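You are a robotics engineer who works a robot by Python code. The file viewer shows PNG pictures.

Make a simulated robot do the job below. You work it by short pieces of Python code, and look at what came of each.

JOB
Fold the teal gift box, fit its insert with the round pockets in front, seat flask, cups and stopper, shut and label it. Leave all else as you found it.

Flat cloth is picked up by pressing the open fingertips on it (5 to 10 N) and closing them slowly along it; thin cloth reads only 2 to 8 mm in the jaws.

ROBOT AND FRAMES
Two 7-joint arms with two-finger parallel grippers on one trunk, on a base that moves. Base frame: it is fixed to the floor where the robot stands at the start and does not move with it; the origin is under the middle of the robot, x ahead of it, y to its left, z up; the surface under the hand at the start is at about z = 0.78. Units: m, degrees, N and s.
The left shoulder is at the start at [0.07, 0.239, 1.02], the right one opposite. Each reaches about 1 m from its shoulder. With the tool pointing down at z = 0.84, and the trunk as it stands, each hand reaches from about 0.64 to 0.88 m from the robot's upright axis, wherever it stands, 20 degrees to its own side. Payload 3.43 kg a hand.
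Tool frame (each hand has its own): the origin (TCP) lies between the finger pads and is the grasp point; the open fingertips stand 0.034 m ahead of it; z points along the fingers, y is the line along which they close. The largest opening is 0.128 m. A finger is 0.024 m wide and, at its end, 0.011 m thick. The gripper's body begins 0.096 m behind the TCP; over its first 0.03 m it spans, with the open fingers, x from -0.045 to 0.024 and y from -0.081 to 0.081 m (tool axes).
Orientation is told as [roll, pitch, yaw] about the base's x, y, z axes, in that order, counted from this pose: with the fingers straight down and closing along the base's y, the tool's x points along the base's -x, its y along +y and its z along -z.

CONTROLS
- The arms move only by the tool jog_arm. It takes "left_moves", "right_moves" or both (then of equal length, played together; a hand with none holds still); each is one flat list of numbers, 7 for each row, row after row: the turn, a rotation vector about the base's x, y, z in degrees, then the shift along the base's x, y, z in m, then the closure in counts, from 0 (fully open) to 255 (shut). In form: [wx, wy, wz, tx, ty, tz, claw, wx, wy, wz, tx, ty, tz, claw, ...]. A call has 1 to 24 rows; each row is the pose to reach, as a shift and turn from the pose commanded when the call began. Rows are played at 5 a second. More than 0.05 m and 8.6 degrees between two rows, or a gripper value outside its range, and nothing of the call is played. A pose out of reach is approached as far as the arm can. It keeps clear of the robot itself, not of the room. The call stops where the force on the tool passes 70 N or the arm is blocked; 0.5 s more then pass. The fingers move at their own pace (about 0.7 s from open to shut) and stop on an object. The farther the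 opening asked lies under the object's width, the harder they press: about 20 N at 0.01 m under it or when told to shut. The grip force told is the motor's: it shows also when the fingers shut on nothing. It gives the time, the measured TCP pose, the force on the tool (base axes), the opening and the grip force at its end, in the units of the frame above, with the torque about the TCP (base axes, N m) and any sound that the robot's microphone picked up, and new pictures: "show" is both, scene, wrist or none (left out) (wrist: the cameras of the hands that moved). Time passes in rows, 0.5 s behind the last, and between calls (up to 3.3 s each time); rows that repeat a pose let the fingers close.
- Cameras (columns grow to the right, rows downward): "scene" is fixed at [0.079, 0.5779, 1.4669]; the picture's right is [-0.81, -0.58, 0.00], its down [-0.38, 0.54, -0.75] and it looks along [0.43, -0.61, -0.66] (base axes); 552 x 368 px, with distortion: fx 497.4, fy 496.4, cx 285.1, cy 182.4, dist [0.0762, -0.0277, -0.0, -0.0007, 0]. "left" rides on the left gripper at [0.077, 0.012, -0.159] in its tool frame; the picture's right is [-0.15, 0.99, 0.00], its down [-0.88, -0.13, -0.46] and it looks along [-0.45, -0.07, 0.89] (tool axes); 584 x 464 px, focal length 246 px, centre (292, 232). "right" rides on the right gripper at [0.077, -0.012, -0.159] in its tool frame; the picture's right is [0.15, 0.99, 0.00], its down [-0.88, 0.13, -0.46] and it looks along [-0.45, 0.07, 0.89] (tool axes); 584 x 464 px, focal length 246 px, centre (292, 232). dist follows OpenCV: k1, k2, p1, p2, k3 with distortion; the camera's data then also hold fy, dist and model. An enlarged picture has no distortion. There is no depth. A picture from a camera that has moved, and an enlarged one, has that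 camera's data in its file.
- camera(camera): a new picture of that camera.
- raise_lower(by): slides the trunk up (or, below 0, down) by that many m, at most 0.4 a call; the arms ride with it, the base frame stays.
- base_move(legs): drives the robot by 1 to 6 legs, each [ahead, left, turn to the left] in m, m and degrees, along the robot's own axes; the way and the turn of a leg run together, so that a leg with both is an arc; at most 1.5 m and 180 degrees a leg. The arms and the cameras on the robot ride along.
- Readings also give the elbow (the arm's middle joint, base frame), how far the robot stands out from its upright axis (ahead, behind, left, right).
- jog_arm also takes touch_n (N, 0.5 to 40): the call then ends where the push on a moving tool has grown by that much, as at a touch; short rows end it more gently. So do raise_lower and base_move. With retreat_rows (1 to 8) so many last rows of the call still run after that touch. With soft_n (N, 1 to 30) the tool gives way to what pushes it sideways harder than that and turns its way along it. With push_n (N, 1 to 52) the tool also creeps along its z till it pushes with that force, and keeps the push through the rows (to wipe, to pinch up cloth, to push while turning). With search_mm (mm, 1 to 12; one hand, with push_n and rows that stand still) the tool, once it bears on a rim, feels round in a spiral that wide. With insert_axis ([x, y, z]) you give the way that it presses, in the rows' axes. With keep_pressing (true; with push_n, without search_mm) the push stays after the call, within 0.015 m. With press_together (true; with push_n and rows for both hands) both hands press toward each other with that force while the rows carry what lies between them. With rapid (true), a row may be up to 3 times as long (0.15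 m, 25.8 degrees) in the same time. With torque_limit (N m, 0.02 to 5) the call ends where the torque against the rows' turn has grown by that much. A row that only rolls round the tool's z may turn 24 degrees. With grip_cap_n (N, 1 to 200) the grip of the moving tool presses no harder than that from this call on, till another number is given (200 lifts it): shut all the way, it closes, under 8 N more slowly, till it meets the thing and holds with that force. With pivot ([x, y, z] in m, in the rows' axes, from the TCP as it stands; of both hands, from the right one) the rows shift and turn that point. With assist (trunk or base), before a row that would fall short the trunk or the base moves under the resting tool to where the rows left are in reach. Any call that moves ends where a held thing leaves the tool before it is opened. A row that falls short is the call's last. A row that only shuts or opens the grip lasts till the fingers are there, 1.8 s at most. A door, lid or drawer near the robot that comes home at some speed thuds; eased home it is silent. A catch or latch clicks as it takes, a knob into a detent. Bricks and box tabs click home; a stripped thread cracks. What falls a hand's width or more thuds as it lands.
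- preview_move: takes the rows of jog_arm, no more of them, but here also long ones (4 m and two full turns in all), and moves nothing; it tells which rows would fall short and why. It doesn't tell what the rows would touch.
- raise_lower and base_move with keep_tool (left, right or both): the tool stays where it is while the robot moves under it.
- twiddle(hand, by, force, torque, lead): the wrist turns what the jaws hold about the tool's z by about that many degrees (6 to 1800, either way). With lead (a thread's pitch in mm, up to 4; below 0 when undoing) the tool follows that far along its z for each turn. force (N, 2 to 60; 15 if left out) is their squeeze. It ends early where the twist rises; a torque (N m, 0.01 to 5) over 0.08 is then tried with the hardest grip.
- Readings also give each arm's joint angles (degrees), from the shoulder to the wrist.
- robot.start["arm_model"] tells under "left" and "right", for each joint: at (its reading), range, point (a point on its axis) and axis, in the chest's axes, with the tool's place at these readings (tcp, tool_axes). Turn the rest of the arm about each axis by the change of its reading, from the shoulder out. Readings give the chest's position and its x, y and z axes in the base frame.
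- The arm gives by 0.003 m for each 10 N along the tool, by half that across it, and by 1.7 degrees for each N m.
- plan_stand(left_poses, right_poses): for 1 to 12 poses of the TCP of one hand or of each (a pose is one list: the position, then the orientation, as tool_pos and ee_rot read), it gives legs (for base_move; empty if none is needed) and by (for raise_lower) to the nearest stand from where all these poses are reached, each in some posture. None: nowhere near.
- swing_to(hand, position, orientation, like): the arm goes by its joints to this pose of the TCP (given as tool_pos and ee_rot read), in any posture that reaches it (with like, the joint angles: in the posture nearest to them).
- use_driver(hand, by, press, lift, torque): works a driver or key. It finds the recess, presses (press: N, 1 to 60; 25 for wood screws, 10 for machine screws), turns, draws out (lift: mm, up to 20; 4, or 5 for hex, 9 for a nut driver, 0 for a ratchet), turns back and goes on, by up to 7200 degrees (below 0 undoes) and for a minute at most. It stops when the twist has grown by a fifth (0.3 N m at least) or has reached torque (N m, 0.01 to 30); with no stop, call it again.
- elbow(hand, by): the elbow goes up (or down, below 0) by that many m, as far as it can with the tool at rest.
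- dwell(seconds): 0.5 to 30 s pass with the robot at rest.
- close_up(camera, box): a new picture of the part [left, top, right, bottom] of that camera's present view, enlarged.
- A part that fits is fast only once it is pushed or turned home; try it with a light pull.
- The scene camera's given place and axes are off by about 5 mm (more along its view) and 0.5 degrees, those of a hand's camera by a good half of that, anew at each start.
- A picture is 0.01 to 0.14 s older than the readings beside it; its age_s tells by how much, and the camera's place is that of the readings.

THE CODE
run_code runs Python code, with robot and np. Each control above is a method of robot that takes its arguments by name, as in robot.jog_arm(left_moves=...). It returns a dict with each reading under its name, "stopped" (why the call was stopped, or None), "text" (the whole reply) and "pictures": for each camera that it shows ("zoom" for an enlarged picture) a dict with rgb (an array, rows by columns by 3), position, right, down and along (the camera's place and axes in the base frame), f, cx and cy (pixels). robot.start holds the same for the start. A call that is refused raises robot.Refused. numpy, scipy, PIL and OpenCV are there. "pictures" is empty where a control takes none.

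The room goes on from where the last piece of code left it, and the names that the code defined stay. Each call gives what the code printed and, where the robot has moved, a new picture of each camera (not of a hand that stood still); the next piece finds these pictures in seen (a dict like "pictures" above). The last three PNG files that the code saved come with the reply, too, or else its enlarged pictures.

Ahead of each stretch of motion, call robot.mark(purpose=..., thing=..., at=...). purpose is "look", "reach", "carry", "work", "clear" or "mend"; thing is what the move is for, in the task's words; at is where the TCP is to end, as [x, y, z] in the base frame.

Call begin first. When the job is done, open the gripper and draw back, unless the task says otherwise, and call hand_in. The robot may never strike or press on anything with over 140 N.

Request:
begin()

```text
The code runs in /workdir/runs/start0.
time_s: 0.0
left_tool_pos: [0.5482, -0.086, 1.0076]
left_ee_rot: [0.1, 0.0, 0.0]
left_wrist_force: [1.0, 0.6, 0.0]
left_wrist_torque: [0.03, -0.02, -0.01]
left_gripper_width: 0.1279
left_grasp_force: 0.2
left_joint angles: [105.4, 3.2, -75.4, 83.7, -75.9, 106.5, -95.5]
left_elbow: [0.4802, 0.2314, 1.1439]
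right_tool_pos: [0.3459, -0.3923, 0.945]
right_ee_rot: [-0.1, 0.0, -0.1]
right_wrist_force: [-0.1, 0.3, 0.0]
right_wrist_torque: [-0.01, 0.03, -0.03]
right_gripper_width: 0.128
right_grasp_force: 0.1
right_joint angles: [83.1, 76.5, -46.8, 137.1, -62.8, 115.2, -113.9]
right_elbow: [0.194, -0.6515, 1.028]
trunk travel left (down, up): [-0.5, 0.44]
robot x, y, heading: [-0.0032, -0.0003, -0.3]
stands out: [0.593, 0.299, 0.307, 0.732]
chest position: [0.0034, -0.0023, 1.0194]
chest axes: [[1.0, 0.0, -0.0035], [0.0, 1.0, 0.002], [0.0035, -0.002, 1.0]]
at 0 s; pictures: scene, right, left
```

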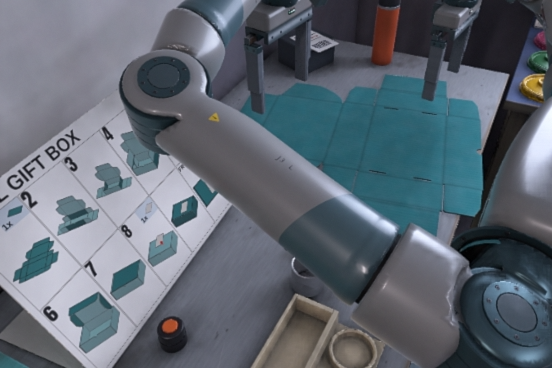

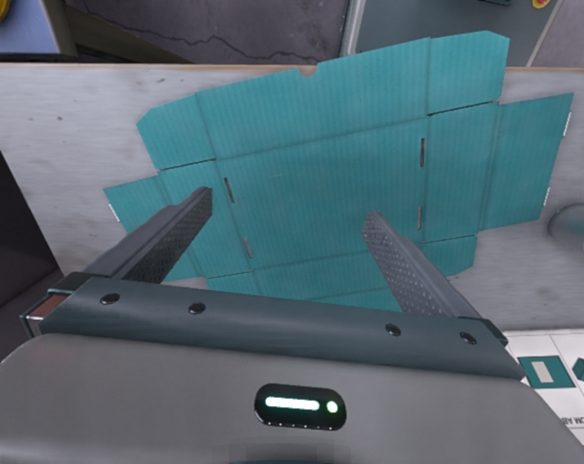

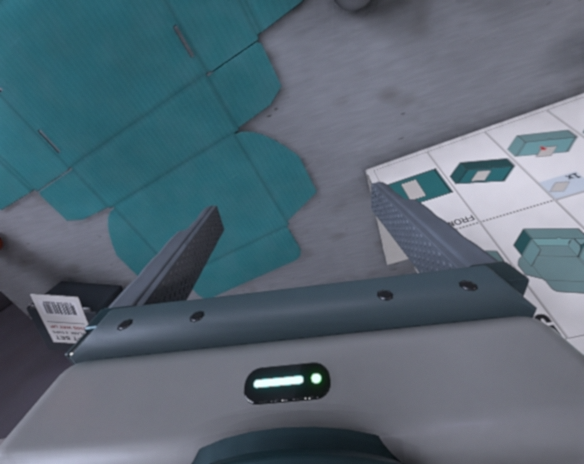

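```python
import numpy as np, cv2, json
from PIL import Image
s=robot.start
print([k for k in s.keys()])
for k,v in s['pictures'].items():
    print(k,{kk:(vv if kk!='rgb' else vv.shape) for kk,vv in v.items()})
print(s['arm_model'])
def save(p,name):
    Image.fromarray(np.asarray(p['rgb']).astype(np.uint8)).save(name)
r=robot.close_up(camera='scene',box=[0,90,240,368]); z=r['pictures']['zoom']; save(z,'a.png'); print({k:v for k,v in z.items() if k!='rgb'}, z['rgb'].shape)
r=robot.close_up(camera='scene',box=[220,0,552,240]); save(r['pictures']['zoom'],'b.png')
r=robot.close_up(camera='scene',box=[130,220,430,368]); save(r['pictures']['zoom'],'c.png')
```

```text
['stopped', 'text', 'time_s', 'left_tool_pos', 'left_ee_rot', 'left_wrist_force', 'left_wrist_torque', 'left_gripper_width', 'left_grasp_force', 'left_joint angles', 'left_elbow', 'right_tool_pos', 'right_ee_rot', 'right_wrist_force', 'right_wrist_torque', 'right_gripper_width', 'right_grasp_force', 'right_joint angles', 'right_elbow', 'trunk travel left (down, up)', 'robot x, y, heading', 'stands out', 'chest position', 'chest axes', 'pictures', 'arm_model']
scene {'position': array([0.079 , 0.5779, 1.4669]), 'right': array([-0.8142, -0.5805,  0.    ]), 'down': array([-0.3845,  0.5393, -0.7492]), 'along': array([ 0.4349, -0.61  , -0.6624]), 'f': 497.4, 'cx': 285.1, 'cy': 182.4, 'fy': 496.4, 'dist': array([ 0.0762, -0.0277, -0.    , -0.0007,  0.    ]), 'model': 'radial', 'age_s': 0.073, 'rgb': (368, 552, 3)}
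right {'position': array([ 0.2675, -0.4035,  1.1053]), 'right': array([-1.471e-01,  9.891e-01,  9.000e-04]), 'down': array([0.8812, 0.1307, 0.4545]), 'along': array([ 0.4494,  0.0677, -0.8907]), 'f': 245.8, 'cx': 292.0, 'cy': 232.0, 'age_s': 0.021, 'rgb': (464, 584, 3)}
left {'position': array([ 0.4717, -0.0738,  1.1673]), 'right': array([0.1459, 0.9893, 0.0017]), 'down': array([ 0.8812, -0.1307,  0.4542]), 'along': array([ 0.4496, -0.0648, -0.8909]), 'f': 245.8, 'cx': 292.0, 'cy': 232.0, 'age_s': 0.032, 'rgb': (464, 584, 3)}
{'left': {'at': [105.4, 3.25, -75.36, 83.74, -75.91, 106.52, -95.47], 'range': [[-66.0, 170.0], [-23.0, 147.0], [-147.0, 147.0], [2.0, 144.0], [-164.0, 164.0], [-115.0, 115.0], [-172.0, 172.0]], 'point': [[0.0665, 0.1654, 0.0003], [0.0665, 0.2415, 0.0001], [0.19, 0.2489, 0.0346], [0.4779, 0.2345, 0.1236], [0.5188, 0.1371, 0.1623], [0.5394, -0.0811, 0.2282], [0.5397, -0.0813, 0.1732]], 'axis': [[0.0, -1.0, 0.002], [-0.2689, 0.002, 0.9632], [-0.9616, -0.0572, -0.2683], [0.274, -0.2542, -0.9275], [-0.0897, 0.9535, -0.2878], [0.9954, 0.0953, 0.0055], [-0.0058, 0.0031, 1.0]], 'slides': [False, False, False, False, False, False, False], 'tcp': [0.5408, -0.0819, -0.0078], 'tool_axes': [[-1.0, 0.0, -0.0058], [0.0, 1.0, -0.0031], [0.0058, -0.0031, -1.0]]}, 'right': {'at': [83.08, 76.53, -46.76, 137.06, -62.79, 115.2, -113.95], 'range': [[-66.0, 170.0], [-23.0, 147.0], [-147.0, 147.0], [2.0, 144.0], [-164.0, 164.0], [-115.0, 115.0], [-172.0, 172.0]], 'point': [[0.0665, -0.1612, 0.0009], [0.0665, -0.2374, 0.0011], [0.0962, -0.3624, -0.0022], [0.1911, -0.6484, 0.0097], [0.2543, -0.5767, 0.0693], [0.3377, -0.3871, 0.1666], [0.338, -0.3873, 0.1116]], 'axis': [[0.0, -1.0, 0.002], [-0.117, -0.002, -0.9931], [0.2313, -0.9725, -0.0253], [-0.5765, -0.1579, 0.8017], [0.3645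, 0.8284, 0.4253], [-0.914, 0.4058, -0.007], [0.0062, -0.0033, -1.0]], 'slides': [False, False, False, False, False, False, False], 'tcp': [0.3392, -0.3879, -0.0694], 'tool_axes': [[-1.0, -0.0001, -0.0062], [-0.0001, 1.0, -0.0033], [0.0062, -0.0033, -1.0]]}}
{'position': array([0.079 , 0.5779, 1.4669]), 'right': array([-0.8142, -0.5805,  0.    ]), 'down': array([-0.3845,  0.5393, -0.7492]), 'along': array([ 0.4349, -0.61  , -0.6624]), 'f': 670.1, 'cx': 376.0, 'cy': 124.2, 'age_s': 0.073} (372, 552, 3)
at 0 s; pictures: a.png, b.png, c.png
```

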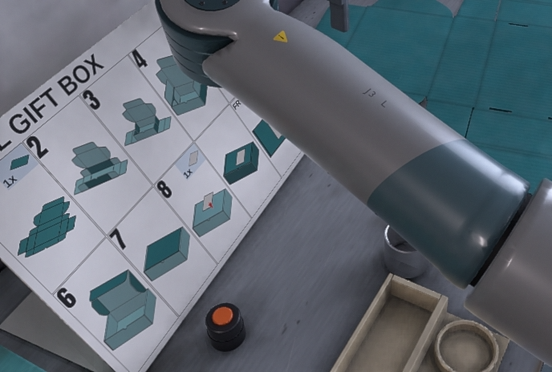

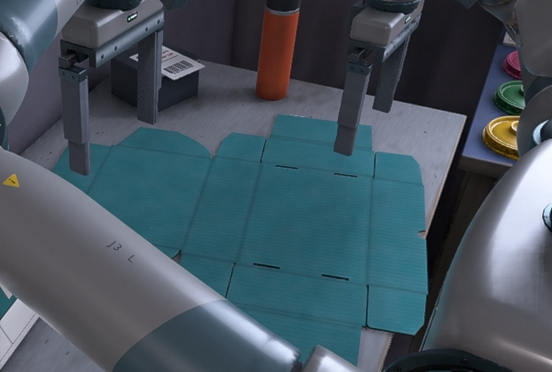

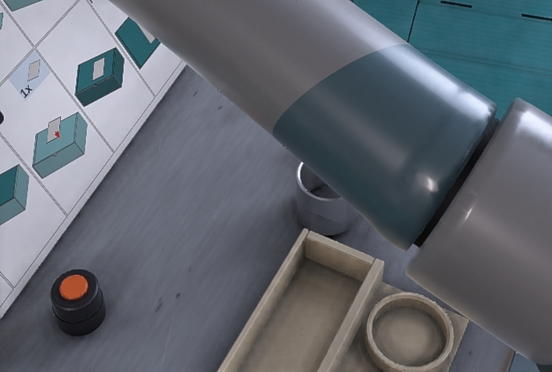

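```python
def zoom(cam,box,name=None,scale=2):
    r=robot.close_up(camera=cam,box=list(box)); z=r['pictures']['zoom']
    if name:
        im=Image.fromarray(np.asarray(z['rgb']).astype(np.uint8)); im=im.resize((int(im.width*scale),int(im.height*scale)),Image.LANCZOS); im.save(name)
    return z
zoom('scene',[0,180,120,290],'a.png');zoom('scene',[70,120,205,230],'b.png');zoom('scene',[60,255,180,355],'c.png')
```

```text
at 0 s; pictures: a.png, b.png, c.png
```

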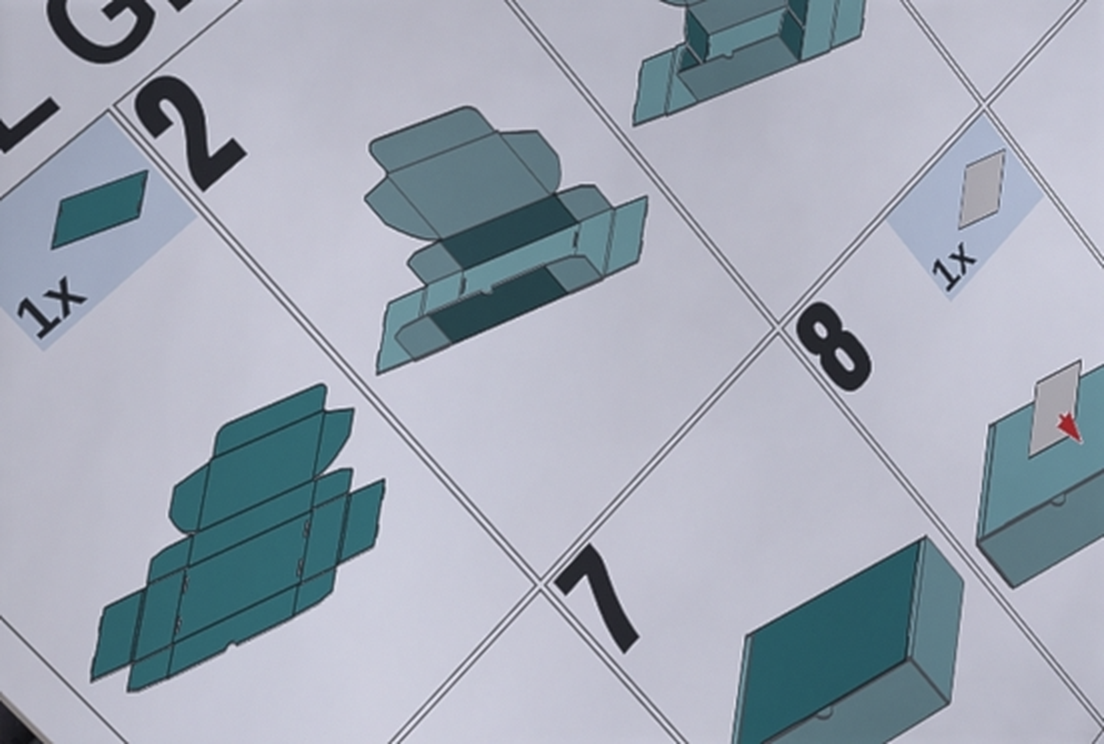

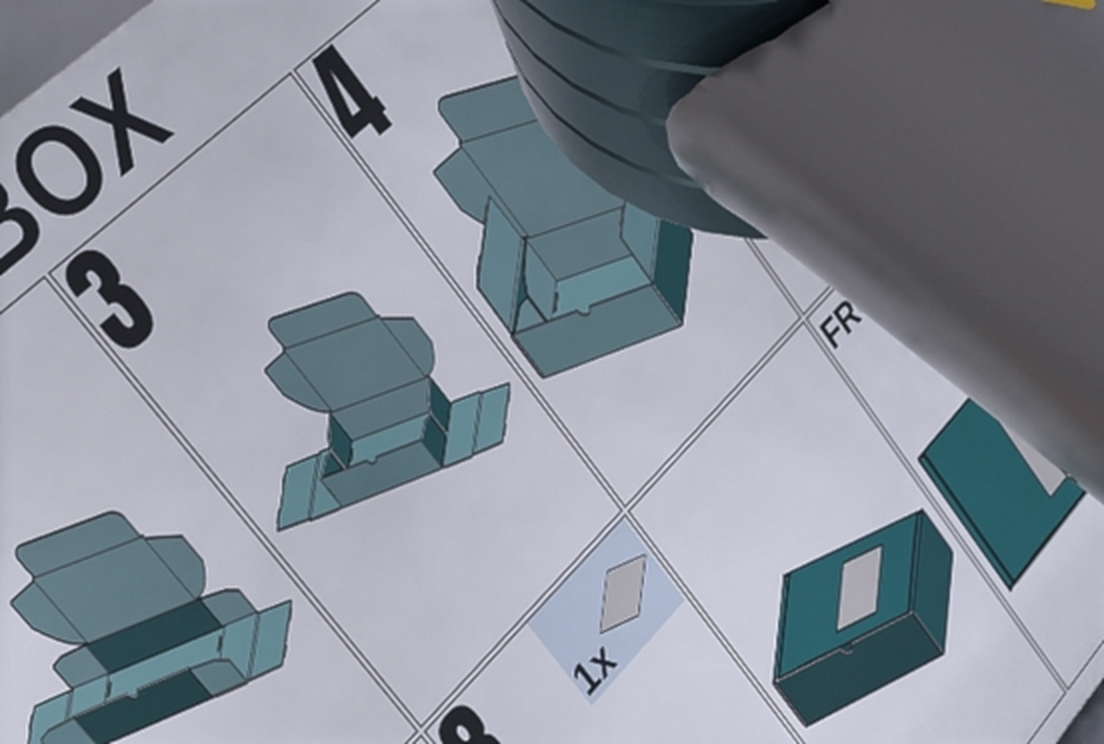

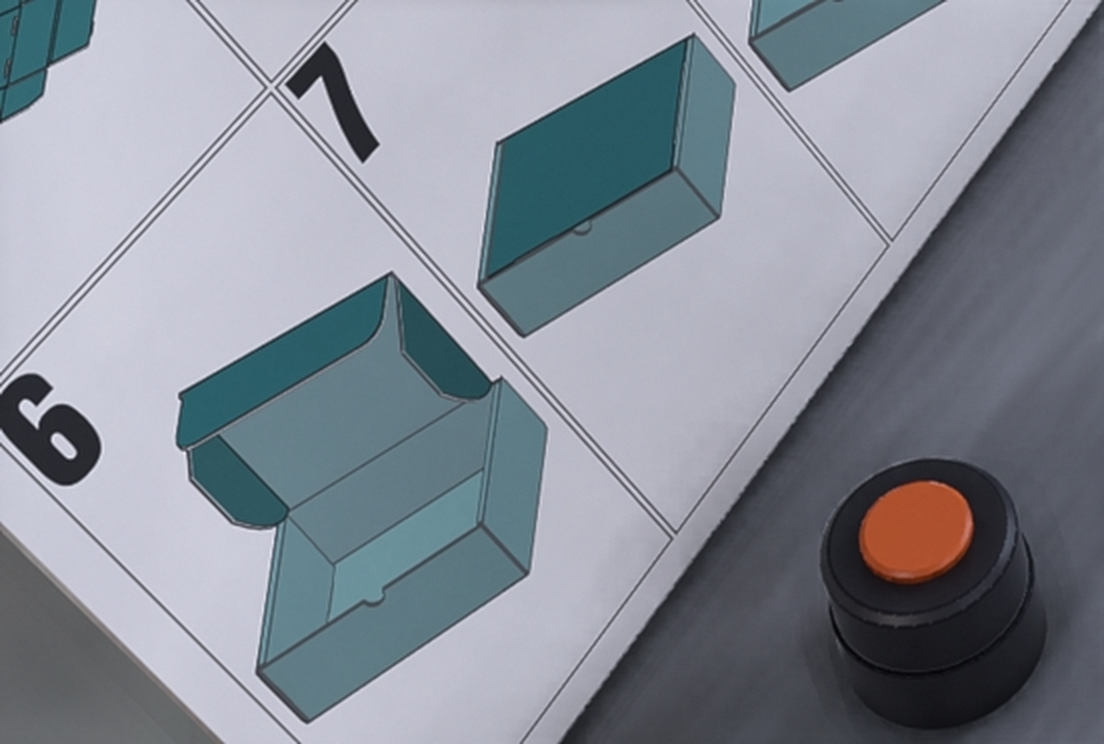

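```python
zoom('scene',[130,170,230,270],'a.png');zoom('left',[360,100,584,300],'b.png');zoom('left',[0,240,150,360],'c.png')
```

```text
at 0 s; pictures: a.png, b.png, c.png
```

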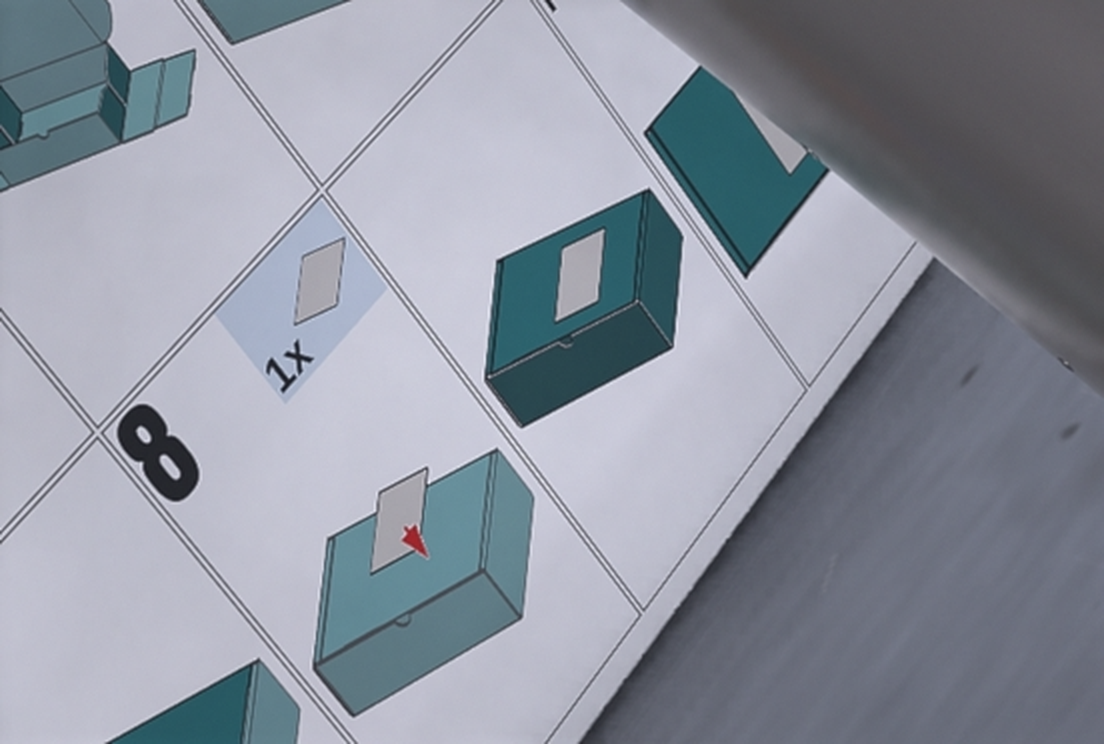

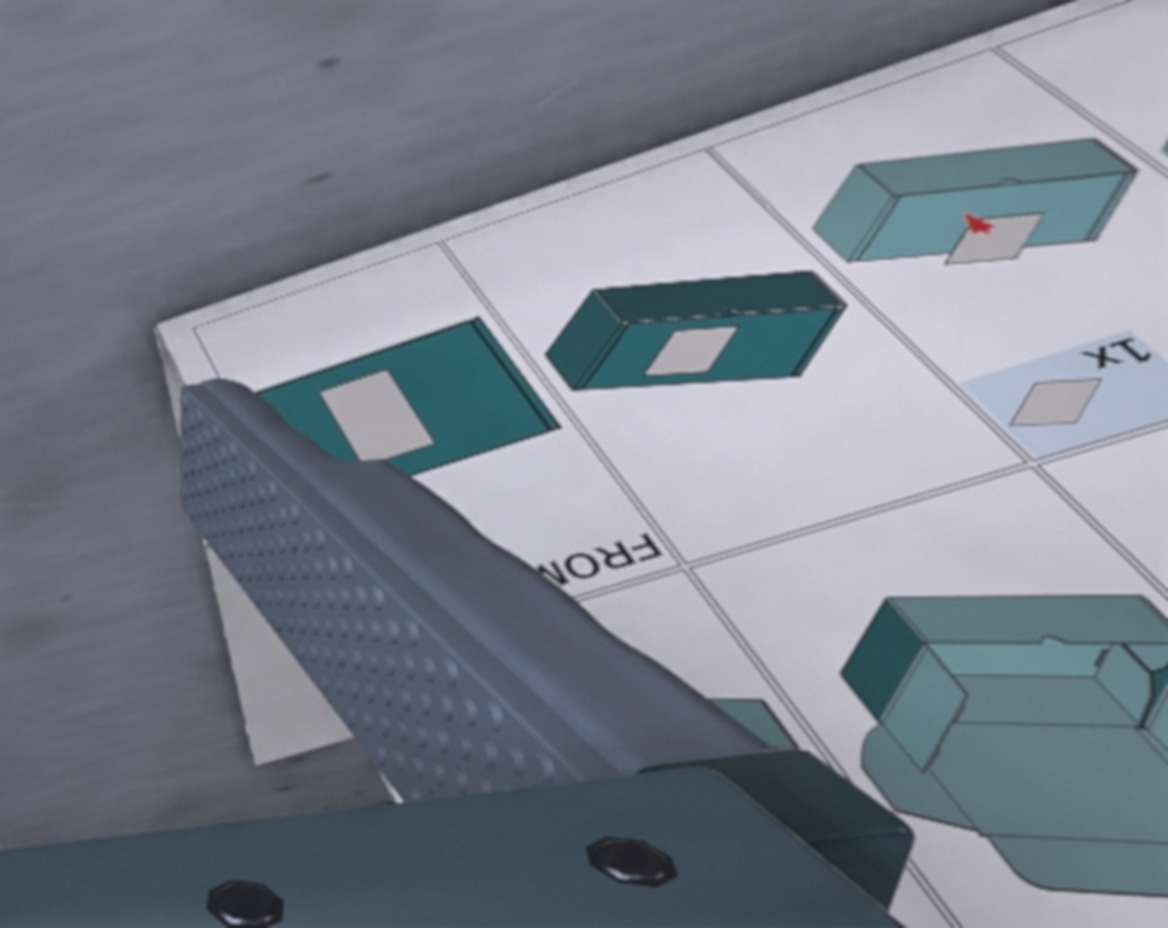

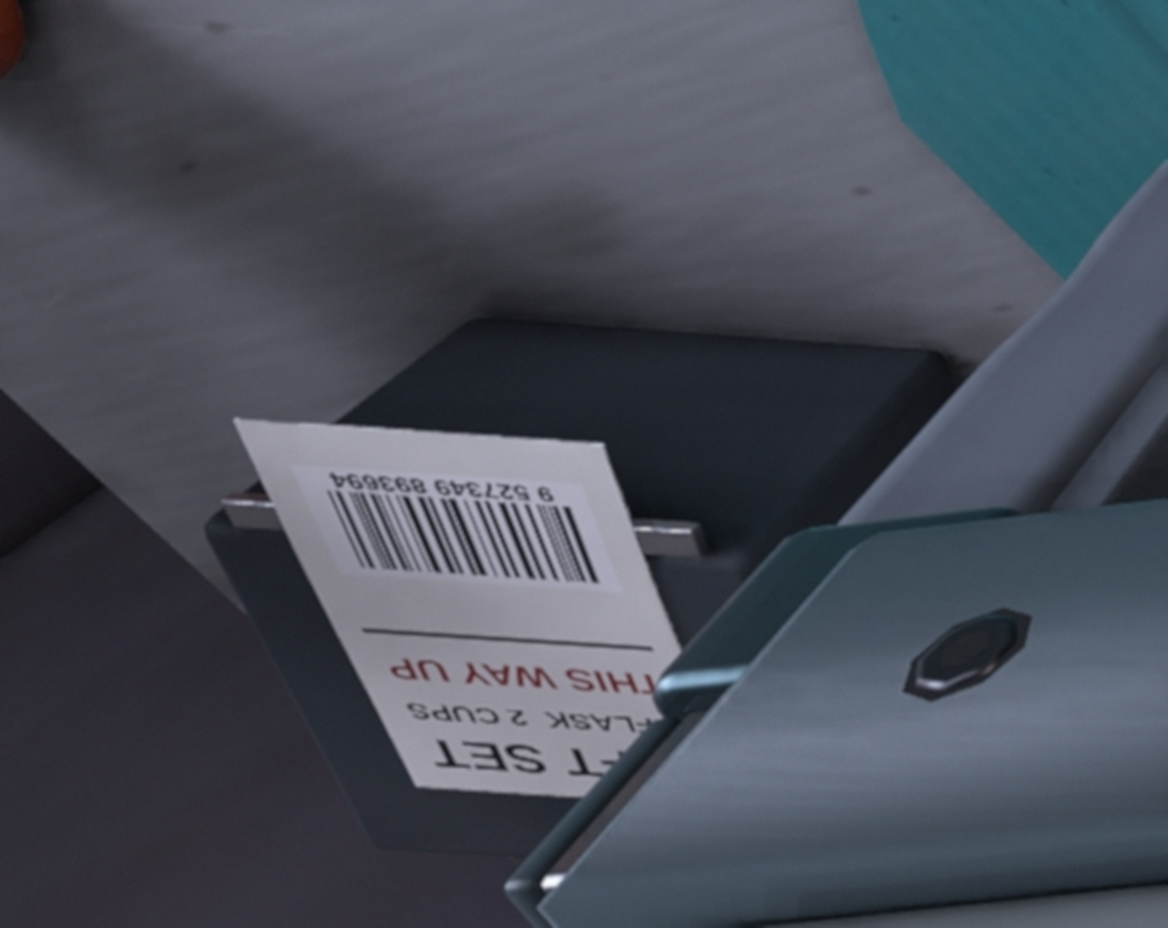

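```python
def proj(p,P):
    P=np.asarray(P,float); d=P-p['position']
    z=d@p['along']; x=d@p['right']/z; y=d@p['down']/z
    if 'dist' in p and p.get('dist') is not None:
        k1,k2,p1,p2,k3=p['dist']; r2=x*x+y*y; k=1+k1*r2+k2*r2**2+k3*r2**3
        x,y=x*k+2*p1*x*y+p2*(r2+2*x*x), y*k+p1*(r2+2*y*y)+2*p2*x*y
    return np.stack([p['cx']+p['f']*x, p['cy']+p.get('fy',p['f'])*y],-1), z
def ray(p,u,v):
    x=(u-p['cx'])/p['f']; y=(v-p['cy'])/p.get('fy',p['f'])
    if p.get('dist') is not None:
        x,y=cv2.undistortPoints(np.array([[[x,y]]],float),np.eye(3),np.array(p['dist'],float))[0,0]
    d=p['along']+x*p['right']+y*p['down']; return d/np.linalg.norm(d)
def hit(p,u,v,z=0.78):
    d=ray(p,u,v); t=(z-p['position'][2])/d[2]; return p['position']+t*d
def tri(obs):
    A=np.zeros((3,3));b=np.zeros(3)
    for p,u,v in obs:
        d=ray(p,u,v);M=np.eye(3)-np.outer(d,d);A+=M;b+=M@p['position']
    X=np.linalg.solve(A,b)
    return X,[float(np.linalg.norm(np.cross(X-p['position'],ray(p,u,v)))) for p,u,v in obs]
def tiles(cam,nx=3,ny=3,box=None):
    W,H=(552,368) if cam=='scene' else (584,464)
    x0,y0,x1,y1=box or (0,0,W,H)
    out=[]
    for i in range(nx):
        for j in range(ny):
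            w=(x1-x0)/nx;h=(y1-y0)/ny
            b=[max(0,x0+i*w-6),max(0,y0+j*h-6),min(W,x0+(i+1)*w+6),min(H,y0+(j+1)*h+6)]
            out.append(robot.close_up(camera=cam,box=[int(round(t)) for t in b])['pictures']['zoom'])
    return out
def render(pics,PP):
    img=np.zeros(PP.shape[:2]+(3,),np.uint8); best=np.full(PP.shape[:2],-1e9)
    for p in pics:
        uv,z=proj(p,PP); H,W=p['rgb'].shape[:2]
        m=np.minimum(np.minimum(uv[...,0],W-1-uv[...,0]),np.minimum(uv[...,1],H-1-uv[...,1]))
        ok=(z>0.01)&(m>0)&(m>best)
        w=cv2.remap(np.asarray(p['rgb']).astype(np.uint8),(uv[...,0]-0.5).astype(np.float32),(uv[...,1]-0.5).astype(np.float32),cv2.INTER_CUBIC)
        img[ok]=w[ok];best[ok]=m[ok]
    return img
def ortho(pics,xr,yr,z=0.78,res=0.001,name=None,grid=0.05,gain=1.0):
    # picture: up = +x, left = +y
    xs=np.arange(xr[1],xr[0],-res);ys=np.arange(yr[1],yr[0],-res)
    X,Y=np.meshgrid(xs,ys,indexing='ij');PP=np.stack([X,Y,np.full_like(X,z)],-1)
    img=np.clip(render(pics,PP)*gain,0,255).astype(np.uint8)
    if grid:
        ov=img.copy()
        for x in np.arange(np.ceil(xr[0]/grid)*grid,xr[1],grid):
            r=int(round((xr[1]-x)/res));cv2.line(ov,(0,r),(img.shape[1],r),(255,255,0),1);cv2.putText(img,'%.2f'%x,(2,r-2),0,0.4,(255,255,0),1);cv2.putText(ov,'%.2f'%x,(2,r-2),0,0.4,(255,255,0),1)
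        for y in np.arange(np.ceil(yr[0]/grid)*grid,yr[1],grid):
            c=int(round((yr[1]-y)/res));cv2.line(ov,(c,0),(c,img.shape[0]),(255,255,0),1);cv2.putText(img,'%.2f'%y,(c+2,12),0,0.4,(255,255,0),1);cv2.putText(ov,'%.2f'%y,(c+2,12),0,0.4,(255,255,0),1)
        img=cv2.addWeighted(img,0.75,ov,0.25,0)
    if name: Image.fromarray(img).save(name)
    return img
T0={c:tiles(c) for c in ['scene','left','right']}
ortho(T0['scene'],(0.1,0.9),(-0.8,0.6),res=0.00125,name='a.png',gain=1.3)
ortho(T0['left'],(0.1,0.9),(-0.8,0.2),name='b.png',gain=1.3)
ortho(T0['right'],(0.1,0.9),(-0.8,0.2),name='c.png',gain=1.1)
```

```text
at 0 s; pictures: a.png, b.png, c.png
```

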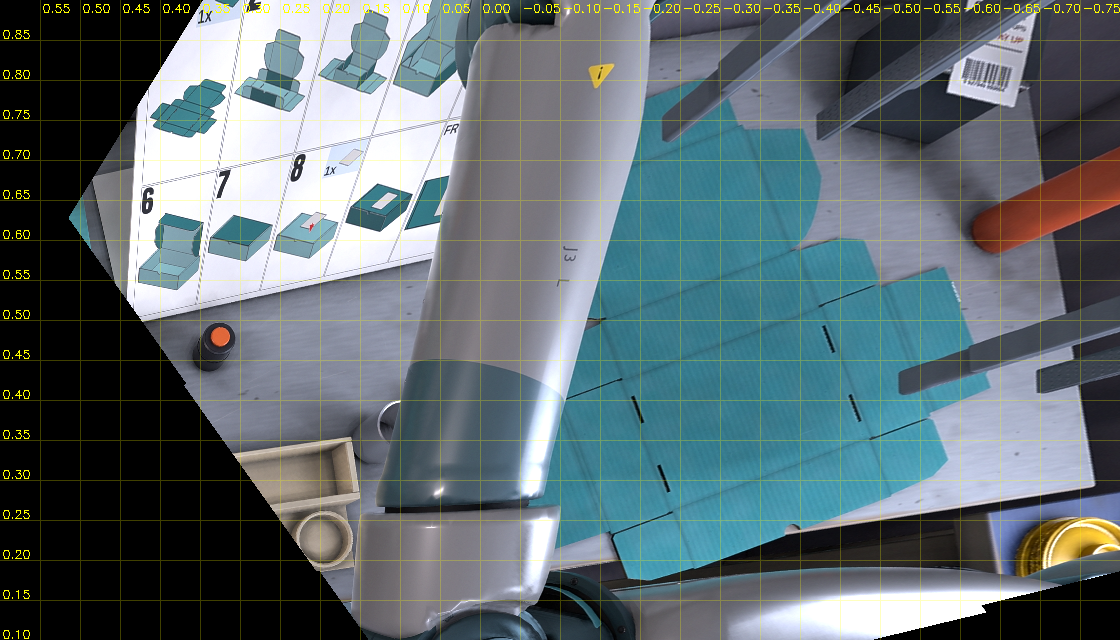

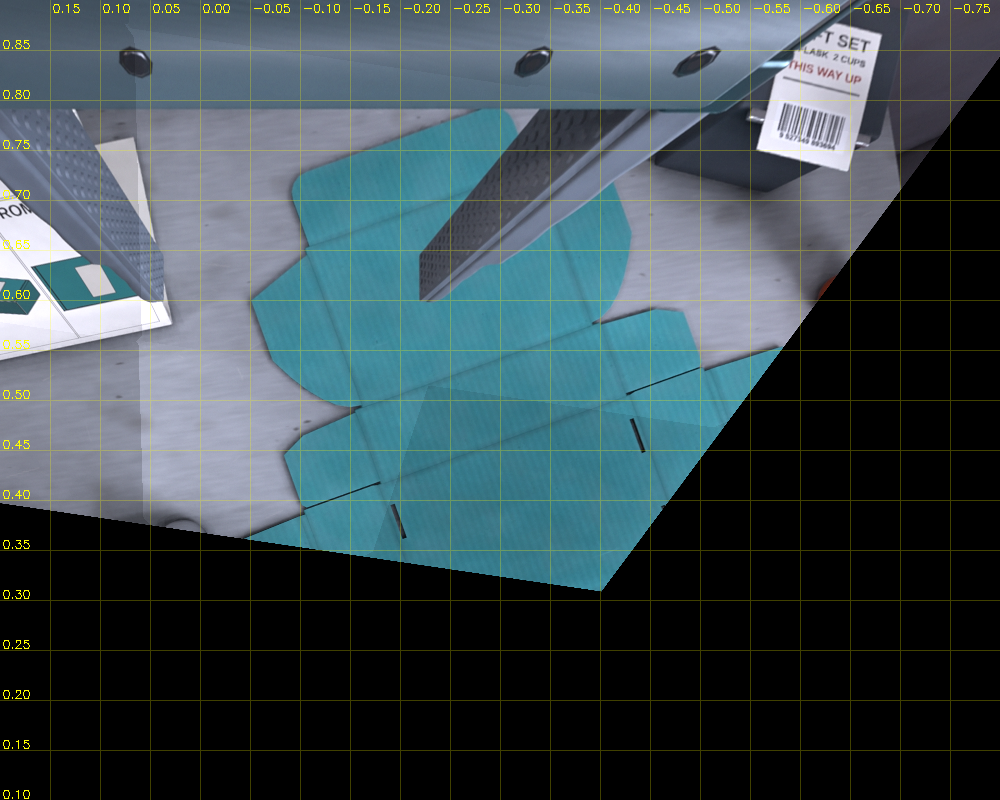

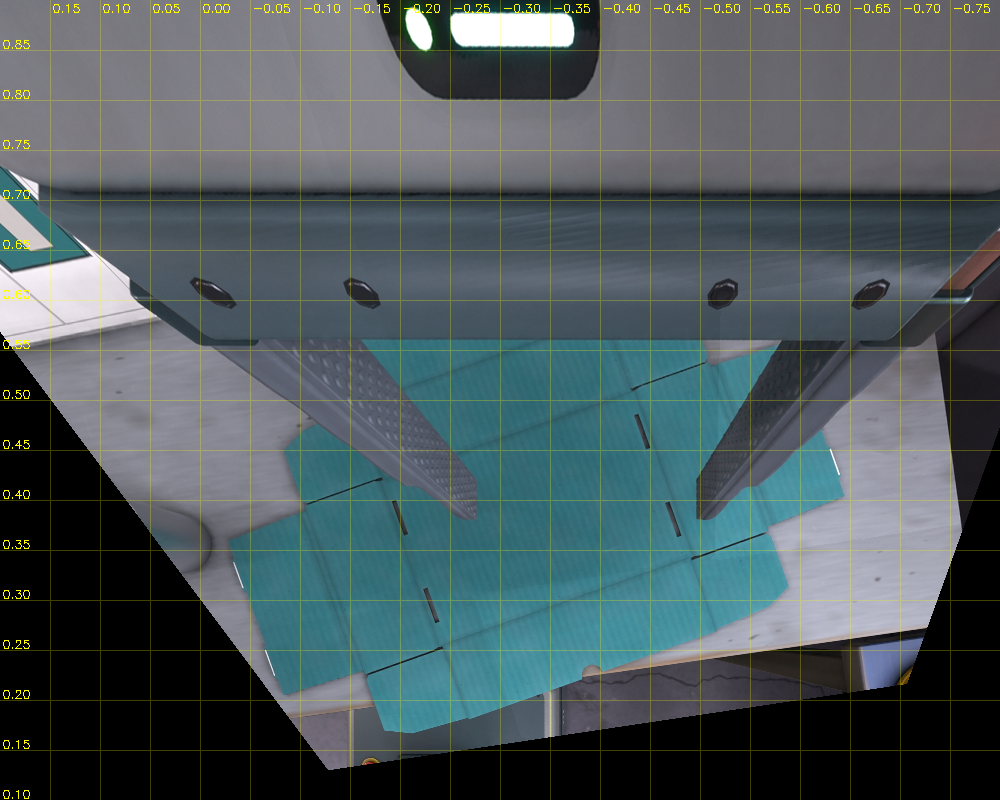

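```python
def bframe(c,ang):
    a=np.radians(ang); return np.array(c,float),np.array([np.cos(a),np.sin(a),0]),np.array([-np.sin(a),np.cos(a),0])
def orthob(pics,c,ang,ur,vr,res=0.0006,name=None,grid=0.02,gain=1.0,dz=0):
    c,eu,ev=bframe(c,ang)
    us=np.arange(ur[1],ur[0],-res);vs=np.arange(vr[1],vr[0],-res)
    U,V=np.meshgrid(us,vs,indexing='ij');PP=c+U[...,None]*eu+V[...,None]*ev+np.array([0,0,dz])
    img=np.clip(render(pics,PP)*gain,0,255).astype(np.uint8)
    if grid:
        ov=img.copy()
        for x in np.arange(np.ceil(ur[0]/grid)*grid,ur[1],grid):
            r=int(round((ur[1]-x)/res));cv2.line(ov,(0,r),(img.shape[1],r),(255,255,0),1)
            for im in (img,ov): cv2.putText(im,'%d'%round(x*1000),(2,r-2),0,0.35,(255,255,0),1)
        for y in np.arange(np.ceil(vr[0]/grid)*grid,vr[1],grid):
            cc=int(round((vr[1]-y)/res));cv2.line(ov,(cc,0),(cc,img.shape[0]),(255,255,0),1)
            for im in (img,ov): cv2.putText(im,'%d'%round(y*1000),(cc+1,12),0,0.33,(255,255,0),1)
        img=cv2.addWeighted(img,0.82,ov,0.18,0)
    if name: Image.fromarray(img).save(name)
    return img
T0r=tiles('right',5,3,box=(80,20,584,330))
T0l=tiles('left',4,4,box=(0,0,340,320))
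C0=[0.381,-0.336,0.783]
orthob(T0r,C0,19.5,(-0.2,0.2),(-0.33,0.33),res=0.0005,name='a.png',gain=1.2)
orthob(T0l,C0,19.5,(-0.02,0.46),(-0.3,0.3),res=0.0005,name='b.png',gain=1.4)
orthob(T0['scene'],C0,19.5,(-0.2,0.46),(-0.33,0.33),res=0.0006,name='c.png',gain=1.4)
```

```text
at 0 s; pictures: a.png, b.png, c.png
```

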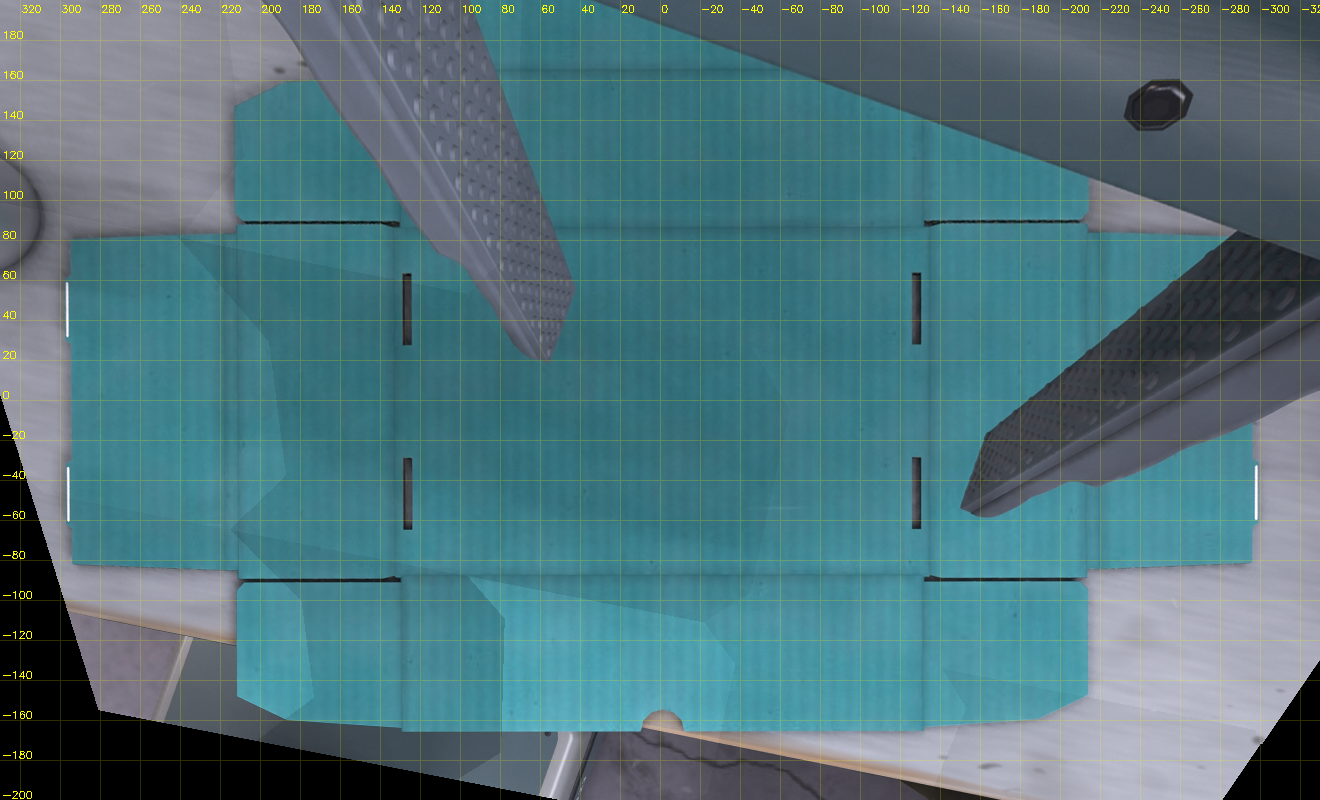

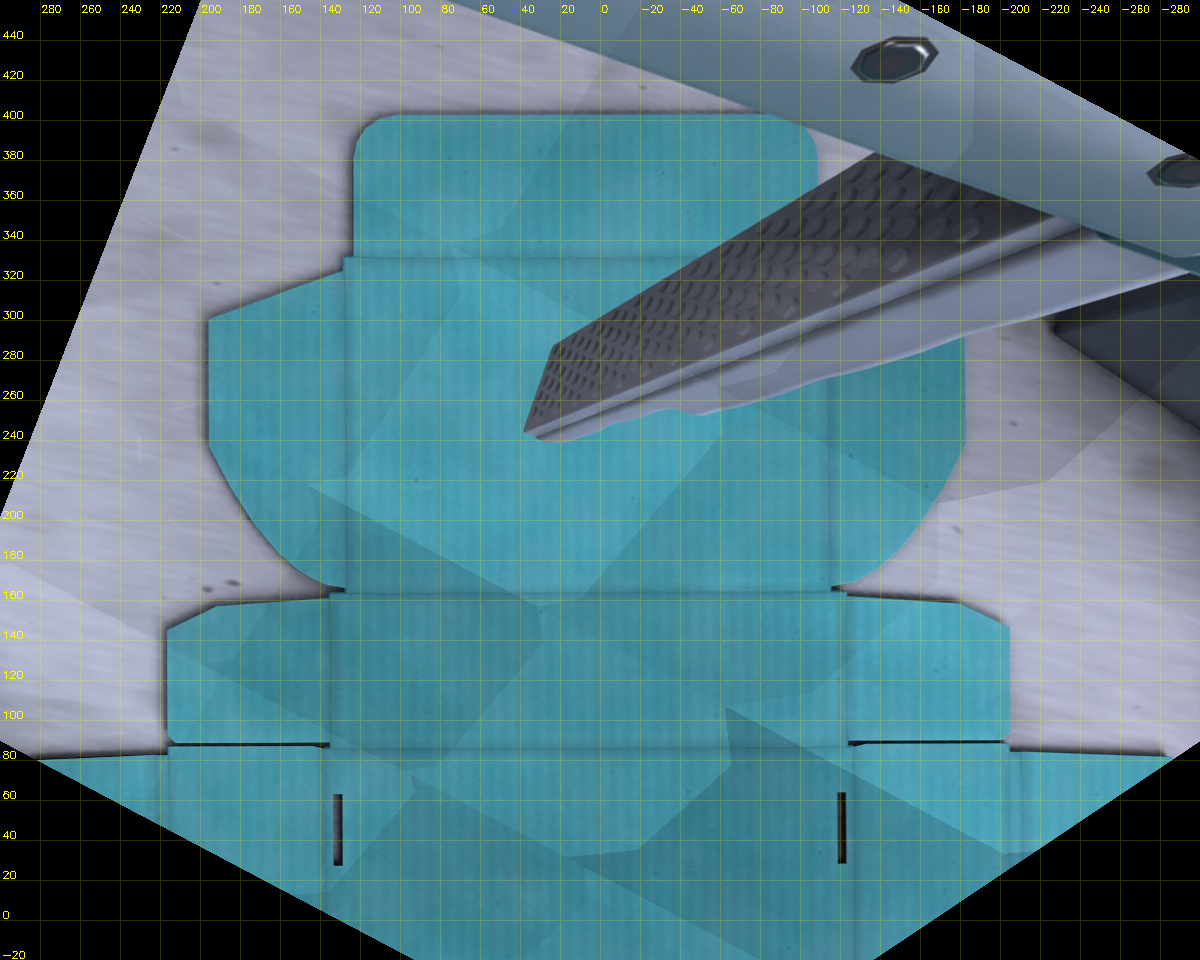

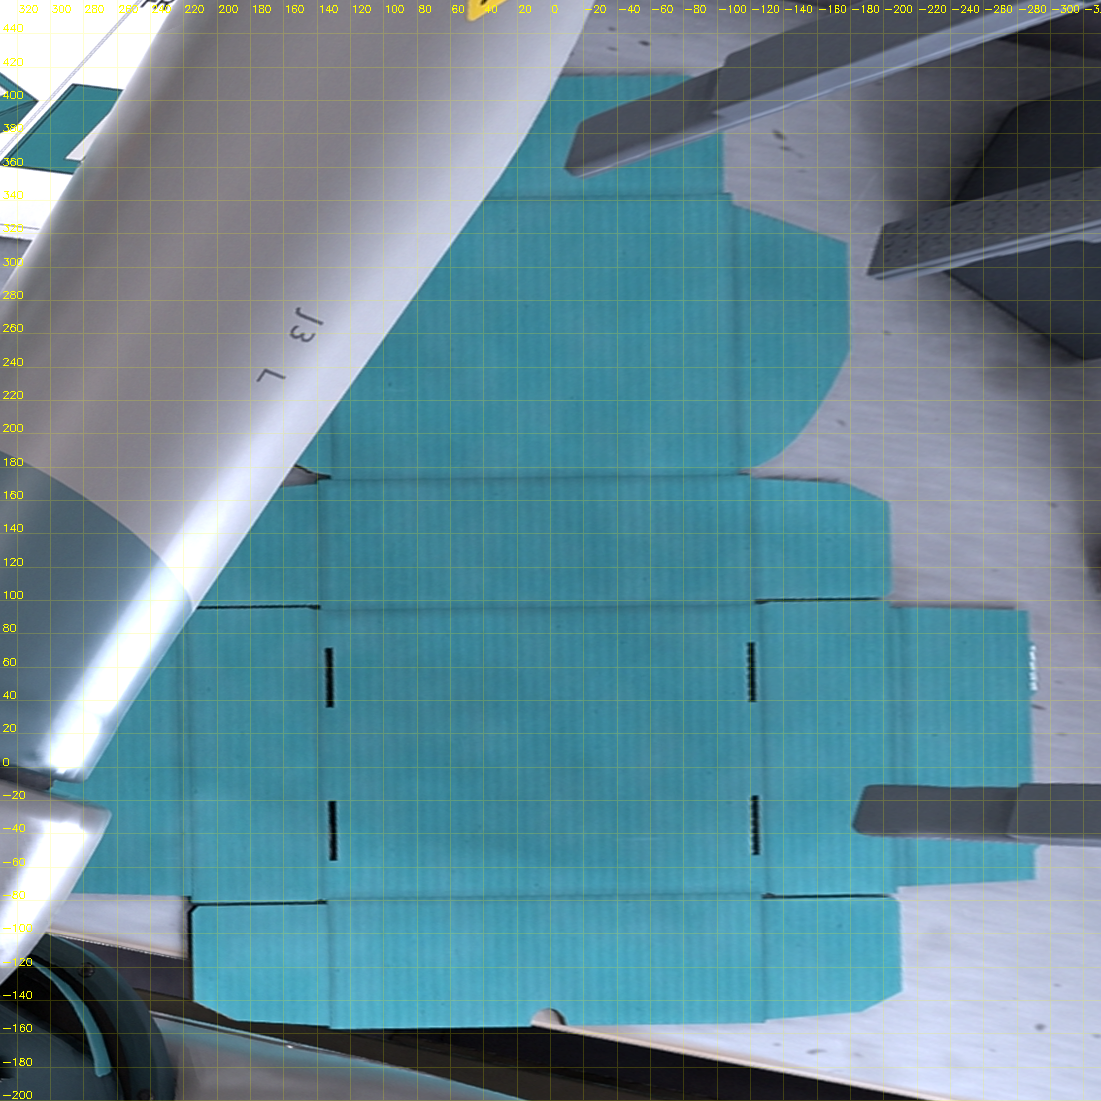

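```python
zoom('scene',[225,0,345,120],'a.png');zoom('scene',[390,0,552,130],'b.png');zoom('right',[0,0,584,130],'c.png')
```

```text
at 0 s; pictures: a.png, b.png, c.png
```

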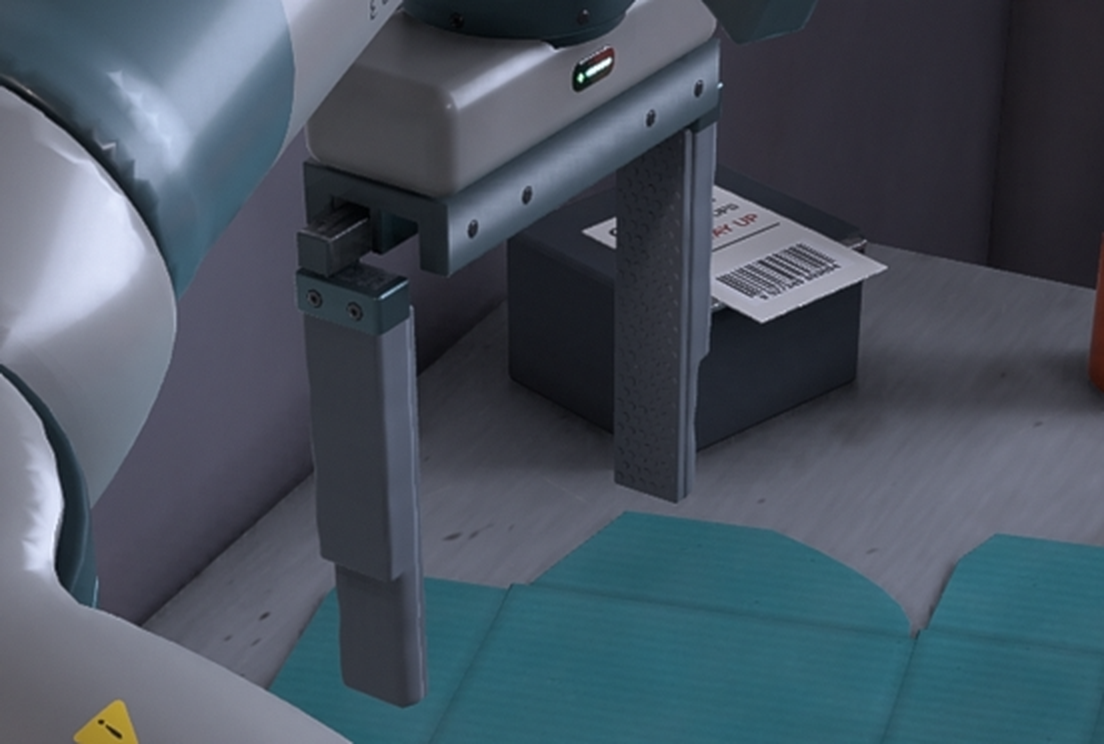

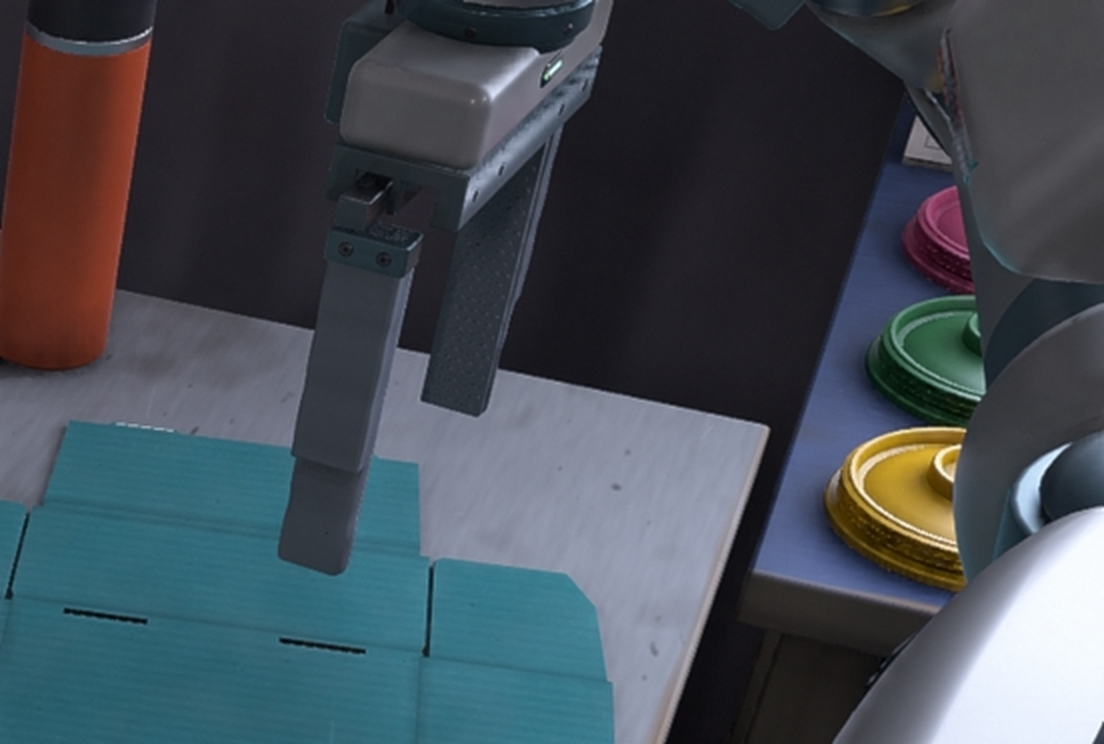

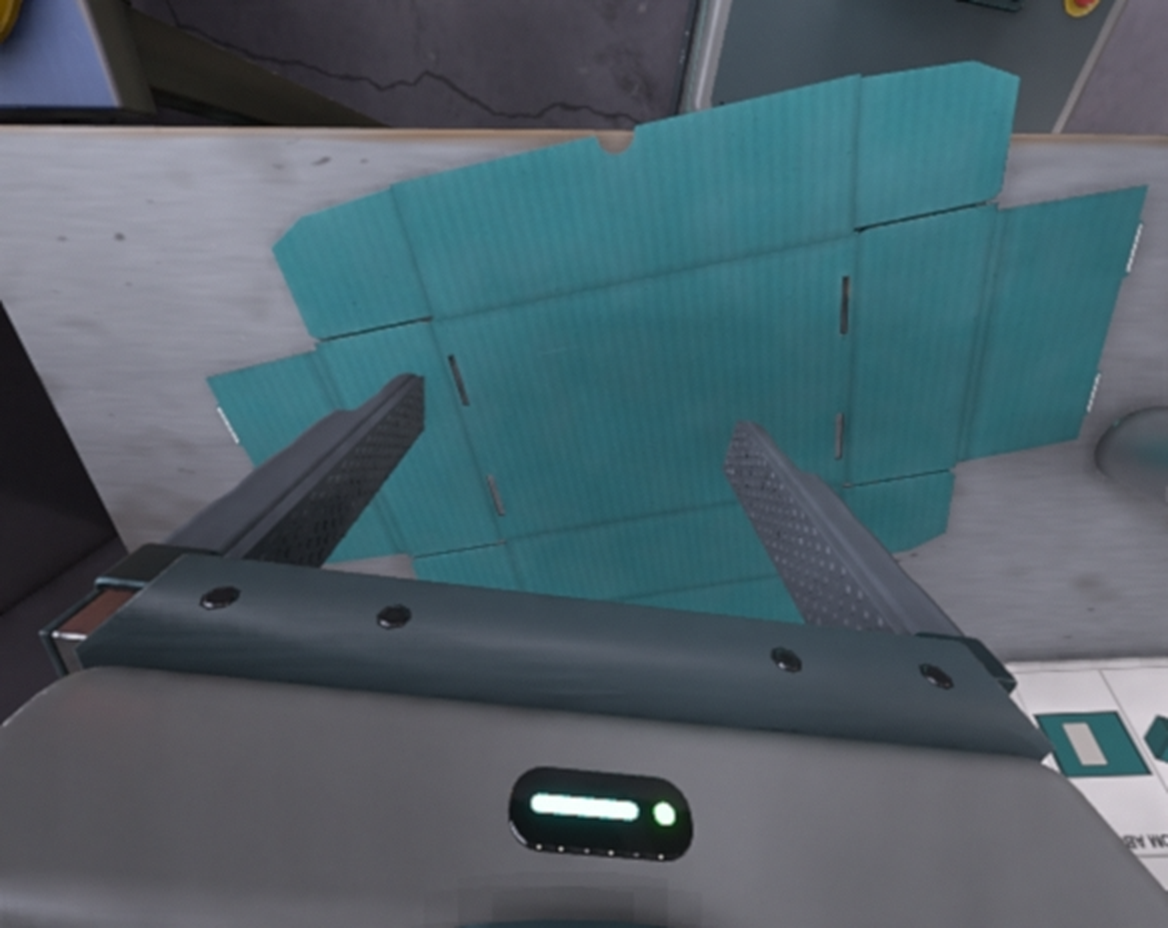

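```python
zoom('right',[150,170,250,250],'a.png');zoom('right',[330,190,430,270],'b.png');zoom('scene',[400,50,475,105],'c.png')
```

```text
at 0 s; pictures: a.png, b.png, c.png
```

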